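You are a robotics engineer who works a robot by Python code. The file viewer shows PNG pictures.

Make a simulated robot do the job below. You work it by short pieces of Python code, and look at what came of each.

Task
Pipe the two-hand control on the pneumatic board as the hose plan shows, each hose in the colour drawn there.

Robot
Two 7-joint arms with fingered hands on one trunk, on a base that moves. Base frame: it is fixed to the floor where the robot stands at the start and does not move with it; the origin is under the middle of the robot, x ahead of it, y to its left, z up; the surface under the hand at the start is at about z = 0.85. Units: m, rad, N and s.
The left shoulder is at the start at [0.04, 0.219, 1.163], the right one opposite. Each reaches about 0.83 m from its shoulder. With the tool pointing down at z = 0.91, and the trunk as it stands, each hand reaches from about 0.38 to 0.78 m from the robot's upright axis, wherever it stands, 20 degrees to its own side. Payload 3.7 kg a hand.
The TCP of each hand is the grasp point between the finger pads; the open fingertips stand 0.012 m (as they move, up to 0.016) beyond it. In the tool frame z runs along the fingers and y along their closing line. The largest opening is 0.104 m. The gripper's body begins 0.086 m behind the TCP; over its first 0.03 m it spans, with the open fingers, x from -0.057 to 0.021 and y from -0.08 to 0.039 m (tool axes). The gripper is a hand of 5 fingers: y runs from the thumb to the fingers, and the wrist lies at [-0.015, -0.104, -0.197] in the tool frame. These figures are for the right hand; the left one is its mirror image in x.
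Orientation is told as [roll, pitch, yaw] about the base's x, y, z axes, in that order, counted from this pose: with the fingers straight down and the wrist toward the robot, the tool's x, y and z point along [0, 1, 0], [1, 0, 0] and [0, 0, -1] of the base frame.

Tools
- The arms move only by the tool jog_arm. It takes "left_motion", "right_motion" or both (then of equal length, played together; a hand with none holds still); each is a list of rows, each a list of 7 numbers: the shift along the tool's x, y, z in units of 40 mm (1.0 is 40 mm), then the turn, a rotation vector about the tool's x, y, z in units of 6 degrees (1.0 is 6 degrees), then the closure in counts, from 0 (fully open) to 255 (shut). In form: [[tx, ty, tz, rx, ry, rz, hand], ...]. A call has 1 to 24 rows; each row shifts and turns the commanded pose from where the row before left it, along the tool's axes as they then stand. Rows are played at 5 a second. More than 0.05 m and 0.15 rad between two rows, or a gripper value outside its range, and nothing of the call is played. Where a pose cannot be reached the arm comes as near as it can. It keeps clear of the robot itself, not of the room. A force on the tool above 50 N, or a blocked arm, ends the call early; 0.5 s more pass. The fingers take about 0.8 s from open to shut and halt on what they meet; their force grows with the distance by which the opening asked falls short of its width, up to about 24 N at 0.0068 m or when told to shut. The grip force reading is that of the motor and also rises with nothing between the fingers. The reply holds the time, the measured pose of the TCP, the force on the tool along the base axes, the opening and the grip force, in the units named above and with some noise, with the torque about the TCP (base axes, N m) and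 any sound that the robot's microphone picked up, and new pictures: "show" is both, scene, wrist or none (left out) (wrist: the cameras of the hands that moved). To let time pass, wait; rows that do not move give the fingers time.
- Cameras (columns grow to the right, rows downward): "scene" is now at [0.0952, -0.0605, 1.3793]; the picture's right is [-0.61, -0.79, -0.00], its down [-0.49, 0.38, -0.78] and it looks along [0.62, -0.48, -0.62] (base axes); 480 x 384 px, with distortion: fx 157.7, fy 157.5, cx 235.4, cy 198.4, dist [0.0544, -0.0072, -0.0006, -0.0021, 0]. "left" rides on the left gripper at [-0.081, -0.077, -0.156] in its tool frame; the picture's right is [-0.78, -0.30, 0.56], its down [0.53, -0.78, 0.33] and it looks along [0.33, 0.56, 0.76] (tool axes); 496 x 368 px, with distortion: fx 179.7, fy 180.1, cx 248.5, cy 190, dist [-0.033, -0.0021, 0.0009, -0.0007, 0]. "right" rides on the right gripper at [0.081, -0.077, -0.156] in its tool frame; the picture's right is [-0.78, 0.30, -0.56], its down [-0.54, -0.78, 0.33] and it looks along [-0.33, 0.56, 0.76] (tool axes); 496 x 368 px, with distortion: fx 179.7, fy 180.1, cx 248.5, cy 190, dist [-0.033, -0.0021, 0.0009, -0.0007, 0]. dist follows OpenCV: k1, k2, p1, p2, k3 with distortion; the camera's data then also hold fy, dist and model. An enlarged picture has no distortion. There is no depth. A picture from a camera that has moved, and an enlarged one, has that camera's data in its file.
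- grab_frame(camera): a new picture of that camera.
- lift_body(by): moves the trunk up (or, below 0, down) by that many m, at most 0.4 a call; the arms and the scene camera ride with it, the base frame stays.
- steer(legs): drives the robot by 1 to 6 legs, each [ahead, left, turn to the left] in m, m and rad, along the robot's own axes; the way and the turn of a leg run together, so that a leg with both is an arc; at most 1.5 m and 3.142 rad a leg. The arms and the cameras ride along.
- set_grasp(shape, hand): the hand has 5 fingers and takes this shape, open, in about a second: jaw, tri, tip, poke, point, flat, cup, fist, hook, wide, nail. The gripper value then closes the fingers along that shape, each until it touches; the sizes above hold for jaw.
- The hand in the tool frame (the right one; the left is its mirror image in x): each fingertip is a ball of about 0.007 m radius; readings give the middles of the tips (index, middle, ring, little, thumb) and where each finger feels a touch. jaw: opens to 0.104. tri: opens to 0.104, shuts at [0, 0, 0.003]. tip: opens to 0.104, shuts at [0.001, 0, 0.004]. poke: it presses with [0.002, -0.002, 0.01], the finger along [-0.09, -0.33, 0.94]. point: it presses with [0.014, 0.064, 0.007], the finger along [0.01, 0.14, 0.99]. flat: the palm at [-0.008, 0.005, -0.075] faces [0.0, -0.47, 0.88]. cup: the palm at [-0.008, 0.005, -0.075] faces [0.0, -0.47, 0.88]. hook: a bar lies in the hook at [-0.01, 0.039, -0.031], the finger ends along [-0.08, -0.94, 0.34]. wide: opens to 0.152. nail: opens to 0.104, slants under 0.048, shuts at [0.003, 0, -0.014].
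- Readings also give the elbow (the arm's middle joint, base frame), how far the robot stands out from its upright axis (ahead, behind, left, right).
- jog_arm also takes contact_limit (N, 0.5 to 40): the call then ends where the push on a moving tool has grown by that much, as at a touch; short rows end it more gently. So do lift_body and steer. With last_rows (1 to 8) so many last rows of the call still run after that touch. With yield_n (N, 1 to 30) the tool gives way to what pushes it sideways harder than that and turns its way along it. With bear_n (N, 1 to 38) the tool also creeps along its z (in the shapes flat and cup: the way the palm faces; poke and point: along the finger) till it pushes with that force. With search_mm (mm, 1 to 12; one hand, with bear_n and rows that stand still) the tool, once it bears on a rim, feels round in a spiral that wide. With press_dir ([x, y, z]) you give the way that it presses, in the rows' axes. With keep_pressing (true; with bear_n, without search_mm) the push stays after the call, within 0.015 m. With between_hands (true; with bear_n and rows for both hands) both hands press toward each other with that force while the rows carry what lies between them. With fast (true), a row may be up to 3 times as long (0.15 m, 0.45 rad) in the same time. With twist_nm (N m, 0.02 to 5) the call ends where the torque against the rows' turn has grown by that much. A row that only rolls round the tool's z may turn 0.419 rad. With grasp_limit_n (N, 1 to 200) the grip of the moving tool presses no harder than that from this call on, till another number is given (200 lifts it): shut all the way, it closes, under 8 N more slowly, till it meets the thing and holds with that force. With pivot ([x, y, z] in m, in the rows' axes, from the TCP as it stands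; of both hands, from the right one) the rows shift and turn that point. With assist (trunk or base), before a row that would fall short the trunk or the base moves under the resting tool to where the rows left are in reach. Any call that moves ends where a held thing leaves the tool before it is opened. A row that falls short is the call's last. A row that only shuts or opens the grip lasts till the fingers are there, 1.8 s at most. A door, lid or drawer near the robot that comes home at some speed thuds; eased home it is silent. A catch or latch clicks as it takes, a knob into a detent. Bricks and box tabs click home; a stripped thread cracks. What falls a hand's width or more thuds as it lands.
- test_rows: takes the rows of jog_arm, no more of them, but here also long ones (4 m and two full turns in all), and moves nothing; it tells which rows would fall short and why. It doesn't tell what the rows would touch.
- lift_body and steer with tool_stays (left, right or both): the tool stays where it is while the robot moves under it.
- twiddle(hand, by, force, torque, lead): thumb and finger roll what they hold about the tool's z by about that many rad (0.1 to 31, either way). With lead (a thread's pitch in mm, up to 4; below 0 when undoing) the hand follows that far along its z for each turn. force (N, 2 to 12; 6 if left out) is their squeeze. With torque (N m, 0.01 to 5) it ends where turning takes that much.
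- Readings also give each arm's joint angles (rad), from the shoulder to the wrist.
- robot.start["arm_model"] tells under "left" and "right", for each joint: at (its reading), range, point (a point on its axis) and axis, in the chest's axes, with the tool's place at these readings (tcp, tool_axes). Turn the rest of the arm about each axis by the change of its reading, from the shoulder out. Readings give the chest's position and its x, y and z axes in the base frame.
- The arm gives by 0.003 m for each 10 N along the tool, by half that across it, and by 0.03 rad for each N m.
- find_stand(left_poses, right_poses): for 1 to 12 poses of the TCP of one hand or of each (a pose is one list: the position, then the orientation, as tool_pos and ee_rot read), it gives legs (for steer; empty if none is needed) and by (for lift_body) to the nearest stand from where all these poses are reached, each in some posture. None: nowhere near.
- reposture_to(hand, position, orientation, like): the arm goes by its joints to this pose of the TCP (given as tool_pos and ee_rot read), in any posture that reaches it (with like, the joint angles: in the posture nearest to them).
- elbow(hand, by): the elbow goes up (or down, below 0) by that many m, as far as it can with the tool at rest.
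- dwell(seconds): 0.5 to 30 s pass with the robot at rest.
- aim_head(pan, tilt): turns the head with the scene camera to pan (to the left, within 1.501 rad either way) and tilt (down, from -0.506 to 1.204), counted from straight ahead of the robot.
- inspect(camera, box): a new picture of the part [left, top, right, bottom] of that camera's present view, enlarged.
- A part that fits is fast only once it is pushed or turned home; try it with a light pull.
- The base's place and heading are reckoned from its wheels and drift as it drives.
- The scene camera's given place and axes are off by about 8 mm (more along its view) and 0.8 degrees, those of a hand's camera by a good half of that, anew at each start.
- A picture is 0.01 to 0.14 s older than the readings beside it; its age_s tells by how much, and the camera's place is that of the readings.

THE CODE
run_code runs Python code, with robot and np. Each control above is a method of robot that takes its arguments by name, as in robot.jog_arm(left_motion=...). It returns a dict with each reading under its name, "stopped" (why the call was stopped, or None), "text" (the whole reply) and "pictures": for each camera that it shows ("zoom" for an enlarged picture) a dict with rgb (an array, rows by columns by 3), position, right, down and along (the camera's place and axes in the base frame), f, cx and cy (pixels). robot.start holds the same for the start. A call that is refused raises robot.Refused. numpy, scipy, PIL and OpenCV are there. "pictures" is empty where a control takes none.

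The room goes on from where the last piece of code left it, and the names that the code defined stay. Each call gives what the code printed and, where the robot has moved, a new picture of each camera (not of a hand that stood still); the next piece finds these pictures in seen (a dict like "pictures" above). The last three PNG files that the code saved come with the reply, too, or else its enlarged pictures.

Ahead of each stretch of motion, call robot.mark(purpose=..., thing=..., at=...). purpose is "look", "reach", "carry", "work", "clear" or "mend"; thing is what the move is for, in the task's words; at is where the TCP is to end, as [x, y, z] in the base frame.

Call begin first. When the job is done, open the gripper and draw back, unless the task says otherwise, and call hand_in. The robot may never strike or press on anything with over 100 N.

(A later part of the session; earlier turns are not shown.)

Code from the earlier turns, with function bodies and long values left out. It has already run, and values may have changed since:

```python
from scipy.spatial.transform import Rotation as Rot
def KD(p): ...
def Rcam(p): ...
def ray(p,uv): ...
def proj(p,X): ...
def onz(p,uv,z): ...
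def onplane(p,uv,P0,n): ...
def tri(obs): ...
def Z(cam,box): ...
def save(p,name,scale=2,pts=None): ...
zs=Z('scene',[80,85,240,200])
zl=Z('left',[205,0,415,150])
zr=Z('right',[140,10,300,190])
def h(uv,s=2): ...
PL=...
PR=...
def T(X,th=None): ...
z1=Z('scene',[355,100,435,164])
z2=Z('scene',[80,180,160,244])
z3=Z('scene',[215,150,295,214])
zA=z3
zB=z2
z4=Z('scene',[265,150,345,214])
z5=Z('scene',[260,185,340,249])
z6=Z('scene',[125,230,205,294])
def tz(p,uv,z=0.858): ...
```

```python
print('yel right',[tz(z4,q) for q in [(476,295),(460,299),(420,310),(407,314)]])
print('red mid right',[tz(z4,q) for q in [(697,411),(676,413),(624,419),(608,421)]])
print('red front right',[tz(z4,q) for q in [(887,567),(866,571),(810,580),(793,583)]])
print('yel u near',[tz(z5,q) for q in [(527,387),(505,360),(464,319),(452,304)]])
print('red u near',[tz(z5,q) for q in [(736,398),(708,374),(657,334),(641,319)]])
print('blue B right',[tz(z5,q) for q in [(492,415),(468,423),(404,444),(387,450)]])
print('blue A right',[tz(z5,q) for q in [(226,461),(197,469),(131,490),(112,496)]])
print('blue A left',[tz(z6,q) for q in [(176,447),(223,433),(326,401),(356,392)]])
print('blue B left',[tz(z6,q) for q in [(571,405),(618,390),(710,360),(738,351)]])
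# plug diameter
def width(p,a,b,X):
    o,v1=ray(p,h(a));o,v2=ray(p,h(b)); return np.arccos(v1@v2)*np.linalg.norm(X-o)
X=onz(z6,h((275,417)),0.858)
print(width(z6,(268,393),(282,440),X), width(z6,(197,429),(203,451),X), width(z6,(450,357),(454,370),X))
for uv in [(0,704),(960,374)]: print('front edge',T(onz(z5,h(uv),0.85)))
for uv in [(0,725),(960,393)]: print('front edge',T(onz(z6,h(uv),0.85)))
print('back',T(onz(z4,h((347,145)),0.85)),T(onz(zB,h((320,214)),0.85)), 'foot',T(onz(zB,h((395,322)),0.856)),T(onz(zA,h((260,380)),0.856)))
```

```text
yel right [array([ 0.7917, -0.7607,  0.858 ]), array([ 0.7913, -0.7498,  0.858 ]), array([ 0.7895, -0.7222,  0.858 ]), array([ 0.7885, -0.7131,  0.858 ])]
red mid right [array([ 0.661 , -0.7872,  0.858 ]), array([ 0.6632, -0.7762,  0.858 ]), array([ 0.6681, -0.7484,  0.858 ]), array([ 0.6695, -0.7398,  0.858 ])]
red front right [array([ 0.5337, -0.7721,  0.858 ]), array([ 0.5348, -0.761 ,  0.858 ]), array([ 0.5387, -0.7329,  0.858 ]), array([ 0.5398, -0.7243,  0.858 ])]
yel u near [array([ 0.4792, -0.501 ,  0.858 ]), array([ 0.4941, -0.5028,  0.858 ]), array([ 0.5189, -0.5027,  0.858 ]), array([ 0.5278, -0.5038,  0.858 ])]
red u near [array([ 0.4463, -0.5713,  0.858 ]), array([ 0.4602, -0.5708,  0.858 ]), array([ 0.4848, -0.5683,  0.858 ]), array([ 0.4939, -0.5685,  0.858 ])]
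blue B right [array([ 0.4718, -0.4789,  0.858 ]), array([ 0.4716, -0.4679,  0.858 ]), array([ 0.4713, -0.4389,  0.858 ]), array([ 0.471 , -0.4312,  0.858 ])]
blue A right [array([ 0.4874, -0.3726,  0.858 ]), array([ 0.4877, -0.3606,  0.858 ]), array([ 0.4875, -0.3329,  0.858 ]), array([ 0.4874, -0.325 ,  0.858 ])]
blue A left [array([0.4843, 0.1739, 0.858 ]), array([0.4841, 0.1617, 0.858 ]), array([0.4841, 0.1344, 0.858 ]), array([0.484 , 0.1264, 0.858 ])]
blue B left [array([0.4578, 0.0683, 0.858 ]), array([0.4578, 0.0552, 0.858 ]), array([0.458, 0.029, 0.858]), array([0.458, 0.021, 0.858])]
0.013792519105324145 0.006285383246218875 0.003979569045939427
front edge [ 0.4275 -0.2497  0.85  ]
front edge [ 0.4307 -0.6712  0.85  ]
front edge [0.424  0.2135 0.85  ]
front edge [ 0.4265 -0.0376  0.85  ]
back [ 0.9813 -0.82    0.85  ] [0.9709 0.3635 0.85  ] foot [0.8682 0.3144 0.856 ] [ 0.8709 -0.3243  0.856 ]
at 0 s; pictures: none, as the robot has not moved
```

```python
zl2=Z('left',[260,220,496,368]); zr2=Z('right',[0,170,250,368])
for n,a,b in [('hingeR',(500,318),(398,385)),('hingeL',(280,388),(118,302)),('greenR',(525,355),(370,420)),('greenL',(292,424),(58,337)),('led',(648,495),(287,560)),('rodend',(757,662),(115,708)),('cylR',(495,400),(295,435))]:
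    print(n,tri([(zl2,h(a)),(zr2,h(b))]))
for n,uv in [('chestL',(175,688)),('chestR',(668,610)),('basefront',(370,252))]:
    print(n,[onz(zl2,h(uv),z) for z in (1.2,1.1,1.0,0.85,0.25)])
print('wall',[T(onz(zl2,h(uv),0.0)) for uv in [(65,140),(72,200),(105,520)]],[T(onz(zr2,h(uv),0.0)) for uv in [(10,90),(230,10)]])
save(Z('left',[270,300,450,368]),'a.png'); save(Z('scene',[230,200,480,384]),'b.png')
```

```text
hingeR (array([ 0.1285, -0.1656,  0.2539]), [0.0016, 0.0016])
hingeL (array([0.12  , 0.1783, 0.2089]), [0.0002, 0.0002])
greenR (array([ 0.081 , -0.1645,  0.249 ]), [0.001, 0.001])
greenL (array([0.0795, 0.1729, 0.2665]), [0.0015, 0.0015])
led (array([-0.0834, -0.1884,  0.2278]), [0.001, 0.001])
rodend (array([-0.1222, -0.1702,  0.506 ]), [0.0005, 0.0005])
cylR (array([ 0.0401, -0.0975,  0.2282]), [0.0008, 0.0008])
chestL [array([0.1604, 0.0309, 1.2   ]), array([0.1247, 0.083 , 1.1   ]), array([0.089, 0.135, 1.   ]), array([0.0355, 0.213 , 0.85  ]), array([-0.1787,  0.5251,  0.25  ])]
chestR [array([ 0.1614, -0.1378,  1.2   ]), array([ 0.126 , -0.1371,  1.1   ]), array([ 0.0906, -0.1364,  1.    ]), array([ 0.0375, -0.1353,  0.85  ]), array([-0.1749, -0.131 ,  0.25  ])]
basefront [array([ 0.2714, -0.1203,  1.2   ]), array([ 0.2695, -0.1143,  1.1   ]), array([ 0.2675, -0.1082,  1.    ]), array([ 0.2646, -0.0992,  0.85  ]), array([ 0.253 , -0.0629,  0.25  ])]
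wall [array([0.5358, 0.6323, 0.    ]), array([0.3909, 0.6331, 0.    ]), array([-0.2254,  0.6464,  0.    ])] [array([0.1215, 0.6369, 0.    ]), array([0.3797, 0.6286, 0.    ])]
at 0 s; pictures: a.png, b.png
```

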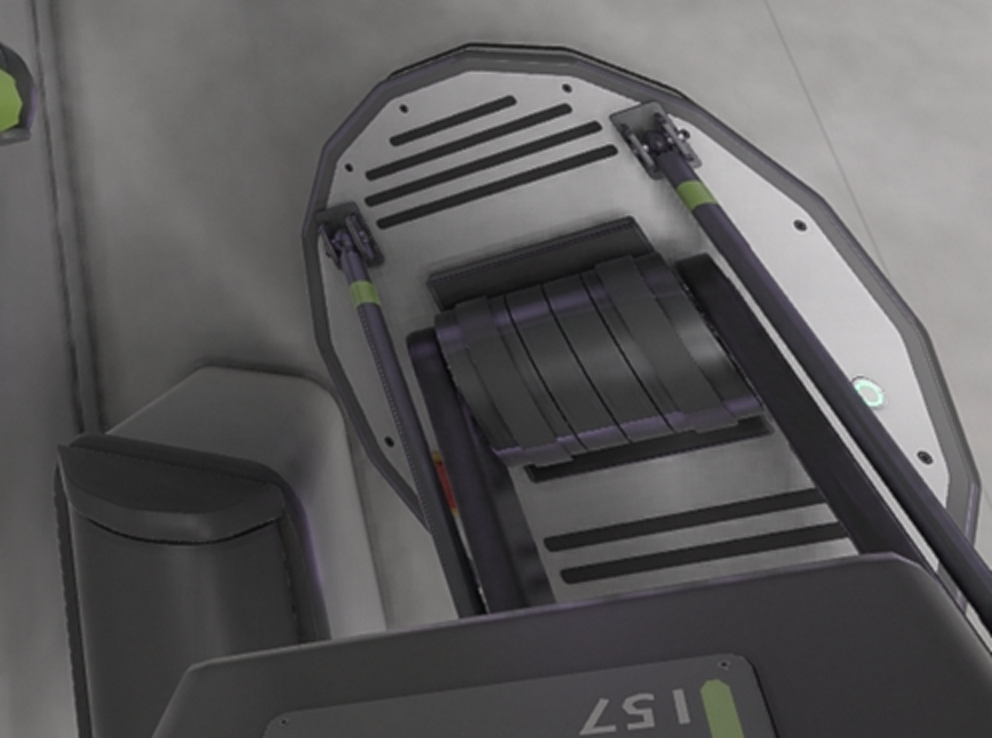

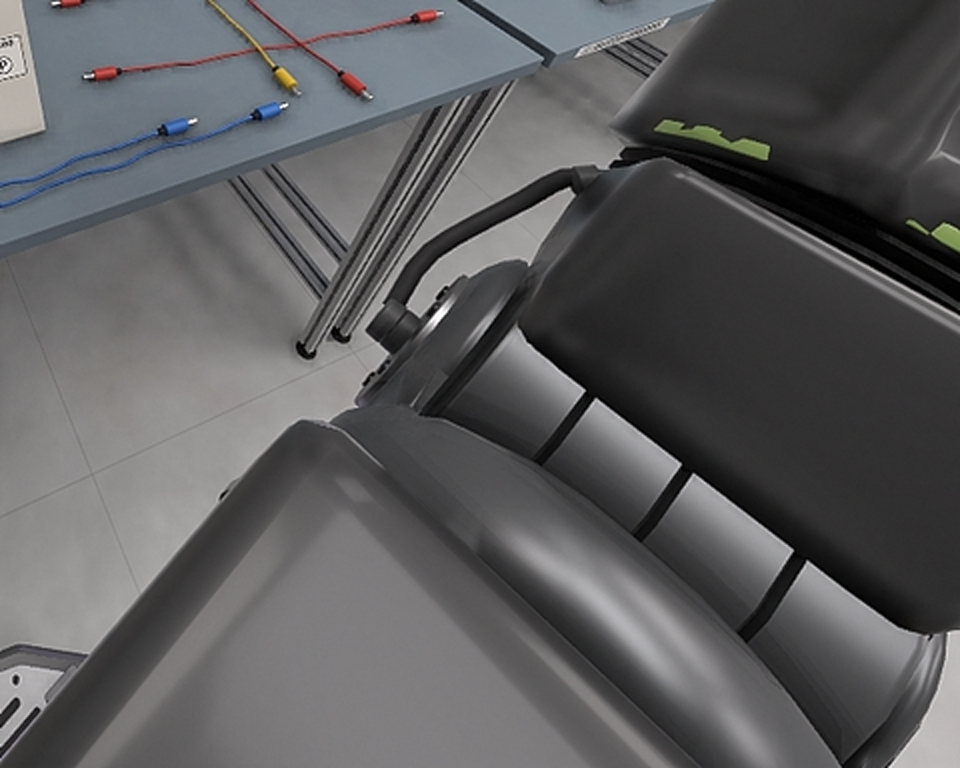

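```python
robot.mark(purpose='reach',thing='blue hose',at=[0.45,-0.1,0.86])
r=robot.set_grasp(shape='tip',hand='right'); r=robot.set_grasp(shape='tip',hand='left')
print(r['text'])
z1=Z('scene',[220,0,340,96]); z2=Z('scene',[0,0,130,104]); z3=Z('right',[190,130,400,310])
save(z1,'a.png');save(z2,'b.png');save(z3,'c.png')
```

```text
t: 1.8
left_tool_pos: [0.3563, -0.058, 1.3719]
left_ee_rot: [0.002, 0.003, -0.001]
left_contact_force: [-0.2, -0.2, 0.2]
left_torque: [0.01, 0.02, -0.03]
left_grip_width: 0.1029
left_gripper_force: 0.0
left_shape: tip
left_fingertips: [[-0.0013, 0.0588, 0.0033], [0.0083, -0.0044, -0.0423], [0.0245, -0.0073, -0.0529], [0.0362, -0.0079, -0.0565], [0.0003, -0.0586, 0.0025]]
left_joint angles: [2.545, 0.042, -1.377, 1.189, 1.81, -1.876, 1.216]
left_elbow: [0.216, 0.2146, 1.4277]
right_tool_pos: [0.357, -0.3731, 1.3791]
right_ee_rot: [0.004, 0.0, -0.003]
right_contact_force: [1.2, 0.2, -0.4]
right_torque: [-0.01, -0.01, 0.0]
right_grip_width: 0.104
right_gripper_force: 0.0
right_shape: tip
right_fingertips: [[0.0007, 0.0581, 0.0027], [-0.0096, -0.0038, -0.0476], [-0.0246, -0.0067, -0.0548], [-0.0379, -0.0081, -0.0626], [0.0004, -0.06, 0.0029]]
right_joint angles: [0.059, 2.292, 0.681, 1.388, 2.152, -1.635, 0.278]
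right_elbow: [0.0412, -0.4488, 1.3827]
trunk travel left (down, up): [-0.4, 0.071]
robot x, y, heading: [-0.0022, 0.0017, -0.001]
stands out: [0.425, 0.344, 0.28, 0.527]
chest position: [0.0012, -0.0022, 1.1627]
chest axes: [[1.0, 0.0, -0.0006], [0.0, 1.0, 0.0019], [0.0006, -0.0019, 1.0]]
head pan, tilt: [-0.661, 0.674]
at 2 s; pictures: scene, a.png, b.png, c.png
```

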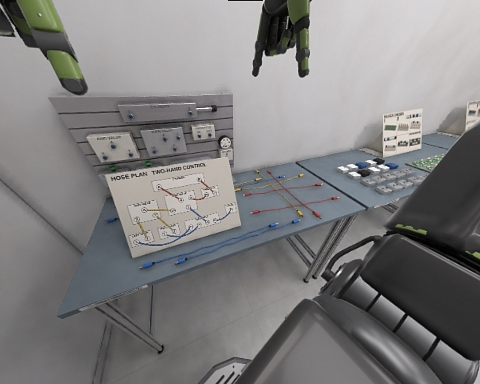

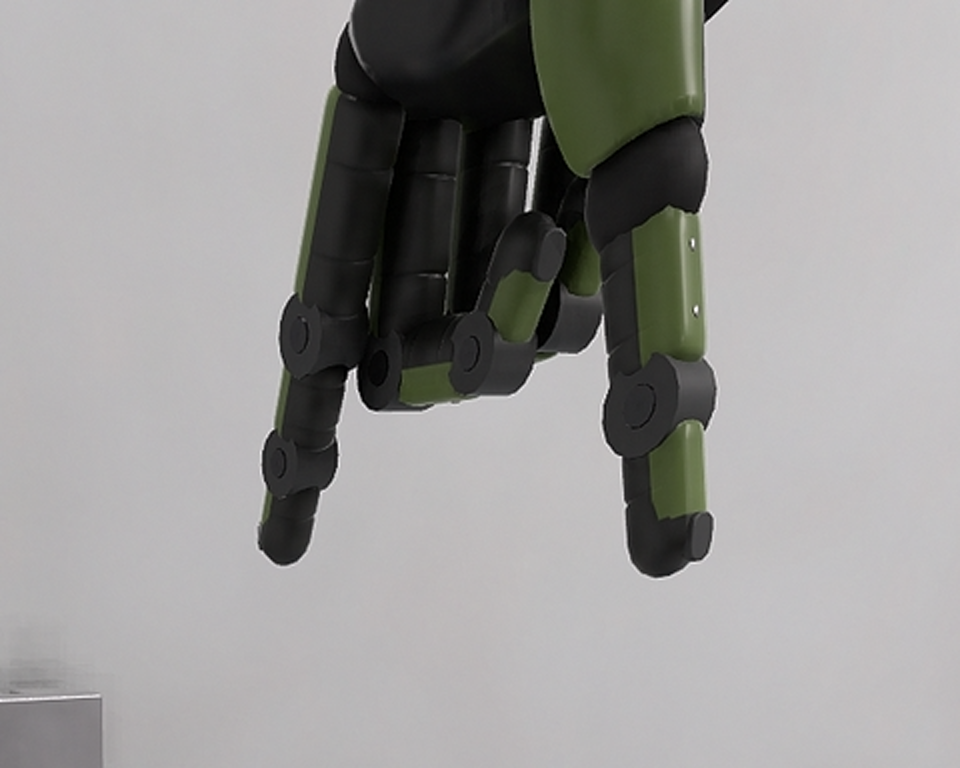

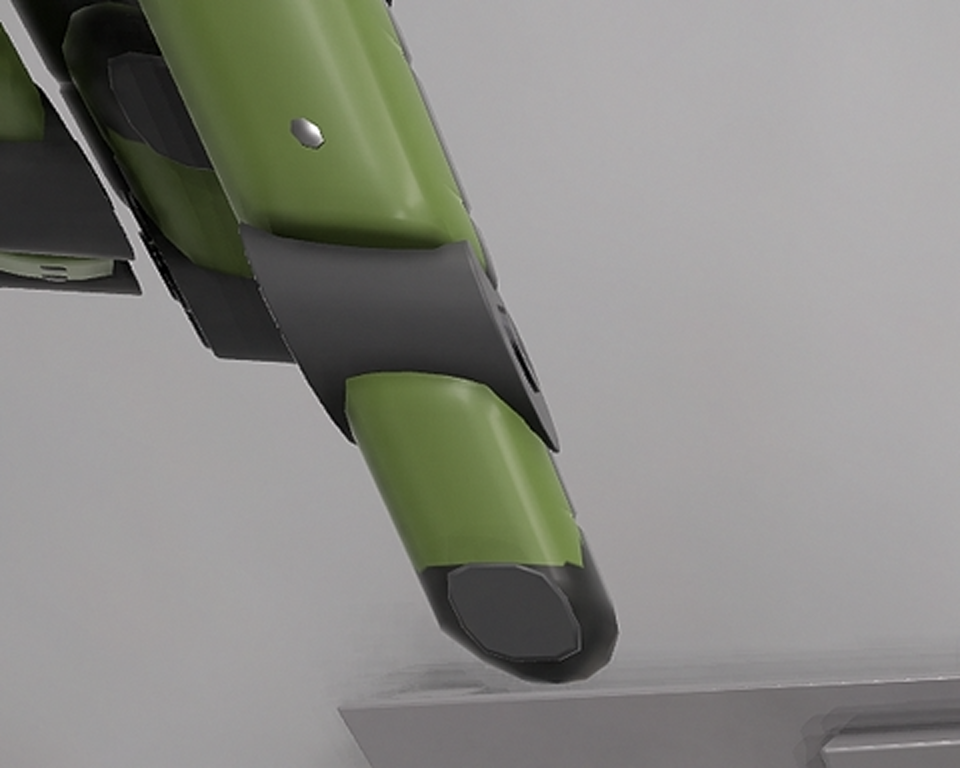

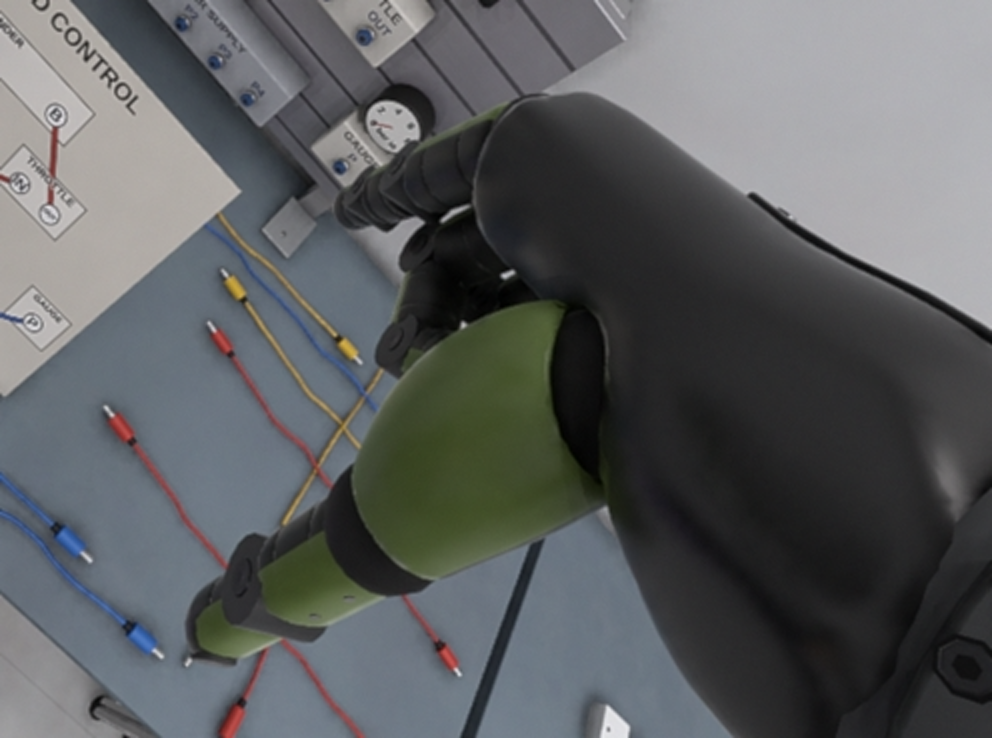

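```python
AM=robot.start['arm_model']
last=r
def rotax(a,t):
    a=np.array(a,float);a/=np.linalg.norm(a);K=np.array([[0,-a[2],a[1]],[a[2],0,-a[0]],[-a[1],a[0],0]])
    return np.eye(3)+np.sin(t)*K+(1-np.cos(t))*K@K
def orth(R):
    U,S,Vt=np.linalg.svd(R); return U@Vt
_AM={s:dict(at=np.array(AM[s]['at']),P=np.array(AM[s]['point']),A=np.array(AM[s]['axis'])/np.linalg.norm(AM[s]['axis'],axis=1)[:,None],tcp=np.array(AM[s]['tcp']),R=orth(np.array(AM[s]['tool_axes']).T),lim=np.array(AM[s]['range'])) for s in AM}
def fk(s,q):
    m=_AM[s];R=np.eye(3);t=np.zeros(3);Ps=[];As=[]
    for i in range(7):
        Ps.append(R@m['P'][i]+t);As.append(R@m['A'][i])
        Ri=rotax(m['A'][i],q[i]-m['at'][i]); t=R@(m['P'][i]-Ri@m['P'][i])+t; R=R@Ri
    return R@m['tcp']+t,R@m['R'],np.array(Ps),np.array(As)
R0=np.array([[0,1,0],[1,0,0],[0,0,-1.]]).T
def rpy2R(e): return Rot.from_euler('xyz',e).as_matrix()@R0
def R2rpy(R): return Rot.from_matrix(R@R0.T).as_euler('xyz')
def pose(s,r=None):
    r=last if r is None else r
    return np.array(r[s+'_tool_pos']),rpy2R(r[s+'_ee_rot'])
def chest(r=None):
    r=last if r is None else r
    return np.array(r['chest position']),orth(np.array(r['chest axes']).T)
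for s in ('left','right'):
    p,R,Ps,As=fk(s,last[s+'_joint angles']);c,C=chest()
    print(c+C@p,pose(s)[0],R2rpy(C@R),c+C@Ps[3],last[s+'_elbow'])
    print((Ps-p)@R)
    print('zero',fk(s,np.zeros(7))[2],fk(s,np.zeros(7))[3],fk(s,np.zeros(7))[0])
```

```text
[ 0.356  -0.0561  1.3742] [ 0.3563 -0.058   1.3719] [-0.0007 -0.0007 -0.0009] [0.2157 0.2129 1.4283] [0.216, 0.2146, 1.4277]
[[ 0.2066 -0.3159  0.2106]
 [ 0.2751 -0.316   0.2105]
 [ 0.2791 -0.2626  0.1319]
 [ 0.2688 -0.1405 -0.0544]
 [ 0.1931 -0.1212 -0.1097]
 [ 0.015  -0.1045 -0.1972]
 [ 0.015  -0.0714 -0.1533]]
zero [[ 0.0392  0.1529  0.0003]
 [ 0.0392  0.2214  0.0001]
 [ 0.0393  0.2212 -0.095 ]
 [ 0.0594  0.2208 -0.317 ]
 [ 0.0394  0.2205 -0.4107]
 [ 0.0395  0.2202 -0.6098]
 [ 0.0396  0.2201 -0.6648]] [[ 0.     -1.      0.0019]
 [ 1.      0.      0.0006]
 [-0.0006  0.0019  1.    ]
 [ 0.     -1.      0.0019]
 [-0.0005  0.0018  1.    ]
 [ 0.     -1.      0.0018]
 [-0.0005  0.0018  1.    ]] [ 0.0044  0.2048 -0.8302]
[ 0.3572 -0.3704  1.3808] [ 0.357  -0.3731  1.3791] [ 0.0013  0.0002 -0.0007] [ 0.043  -0.449   1.3828] [0.0412, -0.4488, 1.3827]
[[ 0.2193 -0.3169  0.2179]
 [ 0.1508 -0.3168  0.2178]
 [ 0.0794 -0.3205  0.155 ]
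 [-0.0788 -0.3141 -0.002 ]
 [-0.0694 -0.2494 -0.072 ]
 [-0.0149 -0.1044 -0.1972]
 [-0.015  -0.0714 -0.1533]]
zero [[ 0.0392 -0.1484  0.0009]
 [ 0.0392 -0.2169  0.001 ]
 [ 0.0392 -0.2171 -0.0942]
 [ 0.0595 -0.2175 -0.3162]
 [ 0.0396 -0.2177 -0.4099]
 [ 0.0397 -0.2181 -0.609 ]
 [ 0.0397 -0.2183 -0.664 ]] [[ 0.     -1.      0.0019]
 [-1.      0.     -0.0006]
 [ 0.0006 -0.002  -1.    ]
 [-0.0001 -1.      0.002 ]
 [ 0.0007 -0.002  -1.    ]
 [-0.0001 -1.      0.002 ]
 [ 0.0007 -0.0021 -1.    ]] [ 0.0046 -0.2036 -0.8294]
at 2 s; pictures: none, as the robot has not moved
```

```python
def ik(s,p,R,q0,iters=60,pref=None,wp=0.05):
    q=np.array(q0,float);lim=_AM[s]['lim']
    for it in range(iters):
        pc,Rc,Ps,As=fk(s,q)
        e=np.r_[p-pc,0.3*Rot.from_matrix(R@Rc.T).as_rotvec()]
        J=np.vstack([np.cross(As,pc-Ps).T,0.3*As.T])
        n=np.linalg.norm(e)
        if n<1e-5: break
        if n>0.08: e=e*0.08/n
        dq=J.T@np.linalg.solve(J@J.T+1e-4*np.eye(6),e)
        q=np.clip(q+dq,lim[:,0]+0.02,lim[:,1]-0.02)
    pc,Rc,Ps,As=fk(s,q)
    return q,np.linalg.norm(np.r_[p-pc,0.3*Rot.from_matrix(R@Rc.T).as_rotvec()])
def selfmotion(s,p,R,q0,step=0.08,n=60):
    lim=_AM[s]['lim'];out=[np.array(q0)]
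    for sg in (1,-1):
        q=np.array(q0);prev=None;lst=[]
        for k in range(n):
            pc,Rc,Ps,As=fk(s,q);J=np.vstack([np.cross(As,pc-Ps).T,0.3*As.T])
            nv=np.linalg.svd(J)[2][-1]
            if prev is None:
                sw=np.cross(Ps[5]-Ps[1],Ps[3]-Ps[1]); de=np.cross(As[:3],Ps[3]-Ps[:3]).T@nv[:3]
                nv=nv*sg*np.sign(de@sw)
            elif nv@prev<0: nv=-nv
            prev=nv; q2=q+step*nv
            if (q2<lim[:,0]+0.03).any() or (q2>lim[:,1]-0.03).any(): break
            q,e=ik(s,p,R,q2,6)
            if e>1e-3: break
            lst.append(q)
        out=out+lst if sg==1 else lst[::-1]+out
    return out
def toolR(s,d,a,roll=0.0,up=(0,0,1)):
    """plug direction d on the little-finger side; roll>0 tips the hand outward (toward the thumb side)"""
    d=np.array(d,float);d/=np.linalg.norm(d);up=np.array(up,float);up=up-d*(up@d);up/=np.linalg.norm(up)
    sg=1 if s=='right' else -1
    y0=sg*np.cross(up,d)
    up=np.cos(roll)*up-np.sin(roll)*y0
    z=-np.cos(a)*up+np.sin(a)*d; x=-sg*(np.cos(a)*d+np.sin(a)*up)
    return np.array([x,np.cross(z,x),z]).T
def handspheres(s,w=0.014):
    S=[(0,w,0.003,.007),(0.002,w+.008,-.018,.008),(0.005,w+.018,-.045,.01),(0.008,.033,-.07,.01),(0.01,.028,-.095,.014),
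       (0,-w,0.003,.008),(0,-w-.005,-.028,.01),(0.003,-w-.021,-.065,.014),(0,-.05,-.105,.02),
       (-.010,.033,-.027,.01),(-.010,.007,-.027,.01),(-.028,.033,-.033,.01),(-.026,.006,-.035,.01),(-.046,.03,-.045,.01),(-.042,.004,-.043,.01),(-.047,.025,-.07,.01),
       (0,.005,-.10,.024),(-.034,.005,-.095,.024),(0,-.025,-.115,.024),(-.034,-.025,-.112,.024),
       (-.015,-.052,-.128,.038),(-.015,-.071,-.153,.04),(-.015,-.104,-.197,.05),
       (0.085,-.083,-.165,.03),(0.045,-.08,-.16,.02)]
    S=np.array(S)
    if s=='left': S[:,0]*=-1
    return S
HN=['itip','iDIP','iPIP','iPP','iMCP','ttip','tIP','tMP','tCMC','mPIP','mDIP','rPIP','rDIP','lPIP','lDIP','lPP','palm1','palm2','palm3','palm4','flange','j7','wrist','cam','brk']
def armspheres(Ps):
    out=[]
    for t in np.linspace(0.15,0.85,6): out.append(np.r_[Ps[5]+(Ps[3]-Ps[5])*t,0.047])
    out.append(np.r_[Ps[3],0.062])
    for t in np.linspace(0.2,0.8,4): out.append(np.r_[Ps[3]+(Ps[1]-Ps[3])*t,0.058])
    return np.array(out)
AN=['fore']*6+['elbow']+['upper']*4
def sdbox(X,c,hs,R=None):
    Y=(X-c) if R is None else (X-c)@R
    q=np.abs(Y)-hs; return np.linalg.norm(np.maximum(q,0),axis=1)+np.minimum(q.max(1),0)
def bx(lo,hi): lo=np.array(lo);hi=np.array(hi);return ((lo+hi)/2,(hi-lo)/2,None)
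pb=np.array([0.536,-0.005,0.85]);pt=np.array([0.682,-0.005,1.118]);pe=(pt-pb)/np.linalg.norm(pt-pb)
ENV={'plan':((pb+pt)/2,np.array([np.linalg.norm(pt-pb)/2,0.213,0.003]),np.array([pe,[0,1,0],np.cross(pe,[0,1,0])]).T),
 'table':bx([0.425,-0.82,0.82],[0.98,0.365,0.85]),'board':bx([0.925,-0.325,0.9],[0.97,0.325,1.335]),'wall':bx([-1,0.63,0],[2,0.7,3]),'back':bx([0.99,-2,0],[1.1,1,3]),
 'cyl':bx([0.892,-0.155,1.225],[0.93,0.135,1.29]),'and':bx([0.892,0.13,1.085],[0.93,0.27,1.185]),'main':bx([0.892,-0.08,1.085],[0.93,0.09,1.19]),
 'thr':bx([0.892,-0.22,1.13],[0.93,-0.115,1.19]),'sup':bx([0.892,-0.185,0.965],[0.93,0.02,1.025]),'RH':bx([0.892,0.065,0.965],[0.93,0.165,1.025]),'LH':bx([0.892,0.205,0.965],[0.93,0.305,1.025]),
 'btnR':bx([0.895,0.10,1.025],[0.925,0.13,1.05]),'btnL':bx([0.895,0.24,1.025],[0.925,0.27,1.05]),'gauge':bx([0.887,-0.31,1.0],[0.93,-0.243,1.135])}
def clearance(S,names,env=None,skip=()):
    best=(9,None,None)
    for k,(c,hs,R) in (env or ENV).items():
        if k in skip: continue
        dd=sdbox(S[:,:3],c,hs,R)-S[:,3];i=dd.argmin()
        if dd[i]<best[0]: best=(round(float(dd[i]),4),k,names[i])
    return best
PT={k:np.r_[0.881,T(tri([(zl,h(PL[k])),(zr,h(PR[k]))])[0])[1:]] for k in PL}
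rad=np.radians
for k,s in [('P1','right'),('P1','left'),('P3','right'),('P4','left'),('P4','right'),('R2','left'),('m1','left')]:
    for a in (30,35,40):
        row=[]
        for ro in (-45,-30,-15,0,15,30,45,60):
            R=toolR(s,[1,0,0],rad(a),rad(ro));Hs=handspheres(s);p=PT[k]-[0.035,0,0]
            S=np.c_[p+Hs[:,:3]@R.T,Hs[:,3]];c=clearance(S,HN,{'plan':ENV['plan']});row.append(f"{ro}:{c[0]*1000:.0f}{c[2]}")
        print(k,s,a,row)
```

```text
P1 right 30 ['-45:-25cam', '-30:-24cam', '-15:-20cam', '0:-11cam', '15:1cam', '30:15cam', '45:31cam', '60:47cam']
P1 right 35 ['-45:-28cam', '-30:-26cam', '-15:-20cam', '0:-12cam', '15:0cam', '30:14cam', '45:28cam', '60:43cam']
P1 right 40 ['-45:-29cam', '-30:-26cam', '-15:-20cam', '0:-11cam', '15:-4wrist', '30:11wrist', '45:27cam', '60:41cam']
P1 left 30 ['-45:-25cam', '-30:-24cam', '-15:-20cam', '0:-11cam', '15:1cam', '30:15cam', '45:31cam', '60:47cam']
P1 left 35 ['-45:-28cam', '-30:-26cam', '-15:-20cam', '0:-12cam', '15:0cam', '30:14cam', '45:28cam', '60:43cam']
P1 left 40 ['-45:-29cam', '-30:-26cam', '-15:-20cam', '0:-11cam', '15:-4wrist', '30:11wrist', '45:27cam', '60:41cam']
P3 right 30 ['-45:-24cam', '-30:-24cam', '-15:-19cam', '0:-10cam', '15:2cam', '30:18cam', '45:35cam', '60:51cam']
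P3 right 35 ['-45:-27cam', '-30:-25cam', '-15:-20cam', '0:-11cam', '15:1cam', '30:15cam', '45:30cam', '60:45cam']
P3 right 40 ['-45:-28cam', '-30:-25cam', '-15:-19cam', '0:-10cam', '15:2cam', '30:14cam', '45:28cam', '60:42cam']
P4 left 30 ['-45:-24cam', '-30:-24cam', '-15:-19cam', '0:-10cam', '15:2cam', '30:16cam', '45:32cam', '60:48cam']
P4 left 35 ['-45:-26cam', '-30:-25cam', '-15:-19cam', '0:-10cam', '15:1cam', '30:15cam', '45:30cam', '60:44cam']
P4 left 40 ['-45:-28cam', '-30:-25cam', '-15:-19cam', '0:-10cam', '15:-4wrist', '30:12wrist', '45:29cam', '60:42cam']
P4 right 30 ['-45:-24cam', '-30:-24cam', '-15:-19cam', '0:2cam', '15:28cam', '30:49cam', '45:65cam', '60:75cam']
P4 right 35 ['-45:-26cam', '-30:-25cam', '-15:-19cam', '0:2cam', '15:24cam', '30:43cam', '45:56cam', '60:65cam']
P4 right 40 ['-45:-28cam', '-30:-25cam', '-15:-18cam', '0:2cam', '15:22cam', '30:37cam', '45:48cam', '60:55cam']
R2 left 30 ['-45:-24cam', '-30:-23cam', '-15:-18cam', '0:-10cam', '15:2cam', '30:17cam', '45:33cam', '60:49cam']
R2 left 35 ['-45:-26cam', '-30:-24cam', '-15:-19cam', '0:-10cam', '15:2cam', '30:15cam', '45:30cam', '60:45cam']
R2 left 40 ['-45:-27cam', '-30:-24cam', '-15:-18cam', '0:-9cam', '15:1wrist', '30:15cam', '45:29cam', '60:42cam']
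m1 left 30 ['-45:83cam', '-30:82cam', '-15:72cam', '0:54cam', '15:30cam', '30:1cam', '45:-24cam', '60:-8cam']
m1 left 35 ['-45:73cam', '-30:70cam', '-15:58cam', '0:40cam', '15:15cam', '30:-13cam', '45:-27cam', '60:-12cam']
m1 left 40 ['-45:63cam', '-30:57cam', '-15:44cam', '0:25cam', '15:1cam', '30:-24cam', '45:-28cam', '60:-15cam']
at 2 s; pictures: none, as the robot has not moved
```

```python
def allsol(s,p,R,n=14,seed=0):
    rng=np.random.default_rng(seed);sg=1 if s=='right' else -1
    seeds=[np.array([0.6,0.6,sg*0.6,1.4,0,0,0])+np.r_[rng.normal(0,.3,4),rng.uniform(-2.5,2.5),rng.uniform(-1.5,1.5),rng.uniform(-2.5,2.5)] for i in range(n)]
    fams=[]
    for q0 in seeds:
        q,e=ik(s,p,R,q0)
        if e>1e-3: continue
        if any(np.min(np.abs(np.array(f)-q).max(1))<0.15 for f in fams): continue
        fams.append(selfmotion(s,p,R,q))
    return fams
def fullS(s,q,c,w=0.014,C=np.eye(3)):
    p,R,Ps,As=fk(s,q);p=c+C@p;R=C@R;Ps=c+Ps@C.T;Hs=handspheres(s,w)
    return np.vstack([np.c_[p+Hs[:,:3]@R.T,Hs[:,3]],armspheres(Ps)]),Ps
NAMES=HN+AN
def show(s,pT,R,c,every=6,env=None):
    for f in allsol(s,pT-c,R):
        print(' family',len(f))
        for q in f[::every]:
            S,Ps=fullS(s,q,c)
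            print('   ',np.round(q,2),'elbow',np.round(Ps[3],2),clearance(S[20:],NAMES[20:],env))
c=np.array([0.03,-0.17,1.163])
print('right pick');show('right',np.array([0.471,-0.453,0.86]),toolR('right',[0,-1,0],rad(35)),c,10)
print('left pick');show('left',np.array([0.458,0.042,0.86]),toolR('left',[0,1,0],rad(35)),c,10)
```

```text
right pick
 family 11
    [ 0.16  0.1  -0.19  2.14  2.65  1.65  2.94] elbow [ 0.14 -0.41  0.86] (0.0733, 'table', 'cam')
    [ 0.14 -0.38  0.12  2.14  2.44  1.36  2.52] elbow [ 0.13 -0.27  0.87] (0.0733, 'table', 'cam')
 family 61
    [ 1.91  0.6  -2.52  2.14  0.68 -1.4   1.62] elbow [ 0.33 -0.56  1.24] (0.0733, 'table', 'cam')
    [ 1.53  0.84 -2.02  2.14  0.52 -1.63  1.29] elbow [ 0.29 -0.61  1.15] (0.0733, 'table', 'cam')
    [ 1.07  0.9  -1.48  2.14  0.33 -1.76  1.  ] elbow [ 0.26 -0.62  1.06] (0.0733, 'table', 'cam')
    [ 0.64  0.79 -0.96  2.14  0.11 -1.83  0.67] elbow [ 0.22 -0.6   0.98] (0.0733, 'table', 'cam')
    [ 0.32  0.51 -0.52  2.14 -0.19 -1.81  0.25] elbow [ 0.17 -0.53  0.9 ] (0.0733, 'table', 'cam')
    [ 0.16  0.1  -0.19  2.14 -0.49 -1.65 -0.2 ] elbow [ 0.14 -0.41  0.86] (0.0733, 'table', 'cam')
    [ 0.14 -0.38  0.12  2.14 -0.7  -1.36 -0.63] elbow [ 0.13 -0.27  0.87] (0.0733, 'table', 'cam')
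left pick
 family 5
    [ 0.32  0.26 -0.61  2.12  2.7   1.91 -2.97] elbow [0.18 0.12 0.87] (0.0786, 'table', 'cam')
 family 24
    [ 1.04  0.66 -1.46  2.12 -2.84  1.97 -2.1 ] elbow [0.3  0.23 1.03] (0.0786, 'table', 'cam')
    [ 1.46  0.61 -1.94  2.12 -2.55  1.82 -1.75] elbow [0.34 0.22 1.13] (0.0786, 'table', 'cam')
    [ 1.83  0.39 -2.38  2.12 -2.31  1.53 -1.42] elbow [0.36 0.16 1.23] (0.0786, 'table', 'cam')
 family 20
    [ 0.06 -0.38 -0.17  2.12 -0.88 -1.44 -0.41] elbow [ 0.11 -0.07  0.87] (0.0786, 'table', 'cam')
    [ 0.2   0.07 -0.45  2.12 -0.62 -1.79 -0.04] elbow [0.15 0.06 0.86] (0.0786, 'table', 'cam')
 family 7
    [ 0.06 -0.38 -0.17  2.12  2.26  1.44  2.73] elbow [ 0.11 -0.07  0.87] (0.0786, 'table', 'cam')
at 2 s; pictures: none, as the robot has not moved
```

```python
def neg(fams): return [f for f in fams if np.median([q[5] for q in f])<0]
def show(s,pT,R,c,every=6,env=None,only=True,fr=20):
    for f in allsol(s,pT-c,R,20):
        if only and np.median([q[5] for q in f])>0: continue
        print(' family',len(f))
        for q in f[::every]:
            S,Ps=fullS(s,q,c)
            print('   ',np.round(q,2),'elbow',np.round(Ps[3],2),clearance(S[fr:],NAMES[fr:],env))
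c=np.array([-0.06,-0.2,1.22])
print('right pick');show('right',np.array([0.471,-0.453,0.86]),toolR('right',[0,-1,0],rad(35)),c,10)
print('left pick');show('left',np.array([0.458,0.042,0.86]),toolR('left',[0,1,0],rad(35)),c,10)
c=np.array([0.27,-0.1,1.22])
for ro in (45,60):
    print('P1',ro);show('right',PT['P1']-[0.03,0,0],toolR('right',[1,0,0],rad(35),rad(ro)),c,6)
print('L1');show('left',PT['L1']-[0.03,0,0],toolR('left',[1,0,0],rad(35),rad(15)),c,8)
print('m2');show('right',PT['m2']-[0.03,0,0],toolR('right',[1,0,0],rad(35),rad(0)),c,8)
print('cB');show('right',PT['cB']-[0.03,0,0],toolR('right',[1,0,0],rad(35),rad(15)),c,8)
```

```text
right pick
 family 56
    [ 1.73  0.37 -2.49  1.68  0.77 -1.19  1.55] elbow [ 0.28 -0.52  1.25] (0.0733, 'table', 'cam')
    [ 1.41  0.6  -1.98  1.68  0.52 -1.43  1.23] elbow [ 0.25 -0.58  1.17] (0.0733, 'table', 'cam')
    [ 1.02  0.65 -1.44  1.68  0.26 -1.56  0.91] elbow [ 0.21 -0.59  1.08] (0.0733, 'table', 'cam')
    [ 0.66  0.52 -0.92  1.68 -0.04 -1.6   0.56] elbow [ 0.16 -0.56  1.  ] (0.0733, 'table', 'cam')
    [ 0.4   0.23 -0.45  1.68 -0.37 -1.52  0.16] elbow [ 0.12 -0.48  0.94] (0.0733, 'table', 'cam')
    [ 0.3  -0.17 -0.04  1.68 -0.68 -1.3  -0.22] elbow [ 0.09 -0.36  0.93] (0.0733, 'table', 'cam')
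left pick
 family 56
    [ 0.27 -0.38  0.1   1.73 -0.82 -1.18 -0.37] elbow [ 0.08 -0.1   0.94] (0.0786, 'table', 'cam')
    [ 0.31  0.04 -0.3   1.73 -0.55 -1.47 -0.  ] elbow [0.09 0.03 0.92] (0.0786, 'table', 'cam')
    [ 0.51  0.39 -0.72  1.73 -0.21 -1.63  0.4 ] elbow [0.14 0.13 0.97] (0.0786, 'table', 'cam')
    [ 0.83  0.59 -1.21  1.73  0.11 -1.65  0.78] elbow [0.19 0.18 1.04] (0.0786, 'table', 'cam')
    [ 1.22  0.62 -1.74  1.73  0.4  -1.56  1.11] elbow [0.23 0.19 1.13] (0.0786, 'table', 'cam')
    [ 1.59  0.48 -2.26  1.73  0.66 -1.37  1.43] elbow [0.27 0.15 1.21] (0.0786, 'table', 'cam')
P1 45
 family 39
    [ 0.99  0.41 -1.29  1.4   2.79 -0.17 -2.17] elbow [ 0.56 -0.43  1.06] (0.0202, 'plan', 'fore')
    [ 0.93  0.39 -1.19  1.4   2.43 -0.2  -1.87] elbow [ 0.55 -0.42  1.05] (0.0192, 'plan', 'fore')
    [ 0.85  0.35 -1.05  1.4   2.07 -0.27 -1.61] elbow [ 0.54 -0.41  1.03] (0.017, 'plan', 'fore')
    [ 0.72  0.26 -0.82  1.4   1.75 -0.42 -1.46] elbow [ 0.52 -0.39  1.  ] (0.0117, 'plan', 'fore')
    [ 0.59  0.11 -0.55  1.4   1.49 -0.64 -1.44] elbow [ 0.5  -0.34  0.97] (0.0006, 'plan', 'fore')
    [ 0.51 -0.09 -0.27  1.4   1.27 -0.87 -1.5 ] elbow [ 0.48 -0.28  0.95] (-0.0243, 'plan', 'fore')
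    [ 0.48 -0.31  0.01  1.4   1.07 -1.09 -1.62] elbow [ 0.47 -0.22  0.96] (-0.042, 'plan', 'fore')
 family 5
    [ 1.12  0.43 -1.49  1.4  -2.6  -0.18 -2.92] elbow [ 0.58 -0.43  1.09] (0.021, 'plan', 'fore')
P1 60
 family 30
    [ 0.73  0.29 -0.95  1.28  2.83 -0.41 -2.36] elbow [ 0.52 -0.39  1.  ] (0.0288, 'plan', 'fore')
    [ 0.64  0.22 -0.78  1.28  2.47 -0.46 -2.12] elbow [ 0.51 -0.37  0.98] (0.0217, 'plan', 'fore')
    [ 0.56  0.12 -0.58  1.28  2.12 -0.57 -1.93] elbow [ 0.49 -0.34  0.96] (0.0093, 'plan', 'fore')
    [ 0.48 -0.03 -0.33  1.28  1.8  -0.74 -1.82] elbow [ 0.47 -0.3   0.95] (-0.0083, 'plan', 'fore')
    [ 0.45 -0.22 -0.07  1.28  1.52 -0.94 -1.8 ] elbow [ 0.46 -0.25  0.95] (-0.0321, 'plan', 'fore')
 family 5
    [ 0.94  0.38 -1.35  1.28 -2.61 -0.44 -2.95] elbow [ 0.56 -0.42  1.05] (0.0344, 'plan', 'fore')
L1
 family 49
    [ 0.9   0.28  0.73  1.09  0.73 -1.98 -2.07] elbow [0.55 0.22 1.04] (0.0128, 'plan', 'elbow')
    [ 0.77  0.47  0.39  1.09  1.15 -1.78 -1.92] elbow [0.52 0.27 1.03] (0.0557, 'plan', 'elbow')
    [ 0.72  0.69  0.02  1.09  1.55 -1.54 -1.86] elbow [0.49 0.32 1.05] (0.092, 'LH', 'flange')
    [ 0.78  0.9  -0.4   1.09  1.92 -1.32 -1.9 ] elbow [0.47 0.36 1.09] (0.092, 'LH', 'flange')
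    [ 0.96  1.04 -0.85  1.09  2.25 -1.15 -2.  ] elbow [0.46 0.39 1.13] (0.092, 'LH', 'flange')
    [ 1.22  1.1  -1.33  1.09  2.54 -1.05 -2.12] elbow [0.46 0.4  1.17] (0.092, 'LH', 'flange')
    [ 1.5   1.1  -1.8   1.09  2.83 -0.99 -2.27] elbow [0.47 0.4  1.2 ] (0.092, 'LH', 'flange')
m2
 family 57
    [ 2.33  0.11 -2.41  1.46  2.82 -0.31 -1.25] elbow [ 0.55 -0.34  1.43] (0.0641, 'cyl', 'flange')
    [ 2.23  0.2  -2.23  1.46  2.34 -0.38 -0.9 ] elbow [ 0.56 -0.37  1.4 ] (0.0641, 'cyl', 'flange')
    [ 2.05  0.3  -1.95  1.46  1.9  -0.57 -0.65] elbow [ 0.59 -0.39  1.36] (0.0641, 'cyl', 'flange')
    [ 1.79  0.35 -1.57  1.46  1.57 -0.83 -0.59] elbow [ 0.61 -0.41  1.29] (0.0641, 'cyl', 'flange')
    [ 1.52  0.29 -1.16  1.46  1.29 -1.12 -0.64] elbow [ 0.62 -0.39  1.21] (0.0641, 'cyl', 'flange')
    [ 1.28  0.13 -0.77  1.46  1.01 -1.4  -0.77] elbow [ 0.62 -0.35  1.15] (0.0608, 'plan', 'fore')
    [ 1.12 -0.11 -0.42  1.46  0.69 -1.63 -0.97] elbow [ 0.6  -0.27  1.1 ] (0.0146, 'plan', 'fore')
    [ 1.05 -0.38 -0.09  1.46  0.33 -1.78 -1.24] elbow [ 0.57 -0.2   1.09] (0.0174, 'plan', 'elbow')
cB
 family 56
    [ 2.32  0.5  -2.19  1.51  2.8  -0.45 -1.33] elbow [ 0.53 -0.45  1.41] (0.0845, 'cyl', 'flange')
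    [ 2.15  0.57 -1.93  1.51  2.35 -0.54 -1.02] elbow [ 0.54 -0.47  1.37] (0.0845, 'cyl', 'flange')
    [ 1.92  0.61 -1.56  1.51  1.97 -0.72 -0.82] elbow [ 0.56 -0.48  1.31] (0.0845, 'cyl', 'flange')
    [ 1.65  0.56 -1.15  1.51  1.67 -0.96 -0.74] elbow [ 0.59 -0.47  1.25] (0.0845, 'cyl', 'flange')
    [ 1.41  0.4  -0.74  1.51  1.39 -1.24 -0.75] elbow [ 0.6  -0.43  1.19] (0.0845, 'cyl', 'flange')
    [ 1.25  0.16 -0.36  1.51  1.1  -1.54 -0.85] elbow [ 0.61 -0.36  1.14] (0.0845, 'cyl', 'flange')
    [ 1.2  -0.13 -0.02  1.51  0.76 -1.79 -1.04] elbow [ 0.61 -0.28  1.13] (0.0247, 'plan', 'elbow')
 family 3
    [ 2.49  0.33 -2.53  1.51 -2.72 -0.45 -1.9 ] elbow [ 0.51 -0.41  1.45] (0.0845, 'cyl', 'flange')
at 2 s; pictures: none, as the robot has not moved
```

```python
TH=-0.2935
def B(X):   # table frame -> base frame (nominal)
    return T(X,-TH)
def basepose(r=None):
    r=last if r is None else r
    return np.array(r['robot x, y, heading'])
def leg_to(xyh,cur=None):
    x,y,hd=basepose() if cur is None else cur
    dth=xyh[2]-hd; d=rotax([0,0,1],-hd)[:2,:2]@(np.array(xyh[:2])-[x,y])
    if abs(dth)>1e-4:
        V=np.array([[np.sin(dth),-(1-np.cos(dth))],[1-np.cos(dth),np.sin(dth)]])/dth; d=np.linalg.solve(V,d)
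    return [float(d[0]),float(d[1]),float(dth)]
VIEWS=[dict(cam='scene',pic=zs,stand=0,r=robot.start),dict(cam='left',pic=zl,stand=0,r=robot.start),dict(cam='right',pic=zr,stand=0,r=robot.start)]
tg=B([-0.02,-0.205,0]); lg=leg_to([tg[0],tg[1],TH]); print(lg)
robot.mark(purpose='reach',thing='blue hose',at=B([0.465,-0.453,0.86]).tolist())
last=robot.steer(legs=[lg]); print(last['stopped'])
last=robot.lift_body(by=0.06)
last=robot.aim_head(pan=0.0,tilt=0.65)
print(last['text'])
```

```text
[-0.047404170334050644, -0.2019750042907281, -0.2925]
None
t: 6.9
left_tool_pos: [0.2504, -0.3503, 1.432]
left_ee_rot: [0.002, 0.001, -0.288]
left_contact_force: [0.4, -0.4, 0.1]
left_torque: [-0.02, 0.01, 0.02]
left_grip_width: 0.1037
left_gripper_force: 0.0
left_shape: tip
left_fingertips: [[-0.0017, 0.0581, 0.0023], [0.0087, -0.0045, -0.0464], [0.025, -0.0082, -0.056], [0.037, -0.0076, -0.0608], [-0.001, -0.0596, 0.0015]]
left_joint angles: [2.548, 0.038, -1.375, 1.18, 1.81, -1.881, 1.211]
left_elbow: [0.1888, -0.0503, 1.4881]
right_tool_pos: [0.1636, -0.6535, 1.4386]
right_ee_rot: [0.004, 0.001, -0.287]
right_contact_force: [0.3, 0.2, -0.7]
right_torque: [-0.01, 0.01, -0.02]
right_grip_width: 0.104
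right_gripper_force: 0.1
right_shape: tip
right_fingertips: [[0.0007, 0.0581, 0.0027], [-0.0096, -0.0038, -0.0476], [-0.0246, -0.0067, -0.0548], [-0.0379, -0.0081, -0.0626], [0.0004, -0.06, 0.0029]]
right_joint angles: [0.056, 2.299, 0.682, 1.375, 2.154, -1.639, 0.271]
right_elbow: [-0.1607, -0.635, 1.4398]
trunk travel left (down, up): [-0.46, 0.011]
robot x, y, heading: [-0.0735, -0.1928, -0.281]
stands out: [0.426, 0.301, 0.279, 0.526]
chest position: [-0.0743, -0.1968, 1.22]
chest axes: [[0.9594, -0.2821, -0.001], [0.2821, 0.9594, 0.0019], [0.0004, -0.0021, 1.0]]
head pan, tilt: [0.0, 0.649]
at 7 s; pictures: scene, right, left
```

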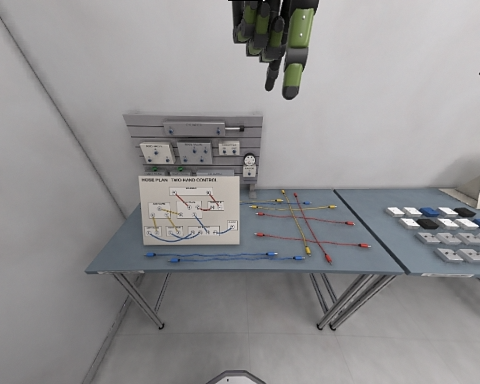

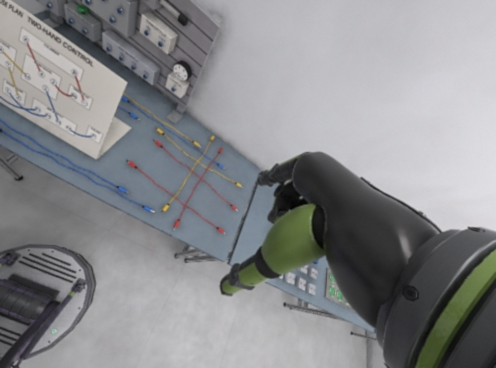

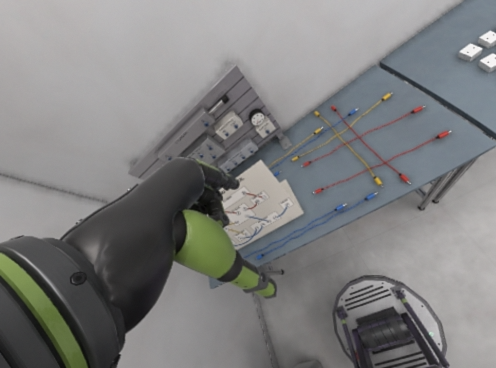

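```python
z1=Z('right',[70,60,190,170]); z2=Z('left',[240,120,330,230]); z3=Z('scene',[130,165,260,269])
save(z1,'a.png');save(z2,'b.png');save(z3,'c.png')
```

```text
at 7 s; pictures: a.png, b.png, c.png
```

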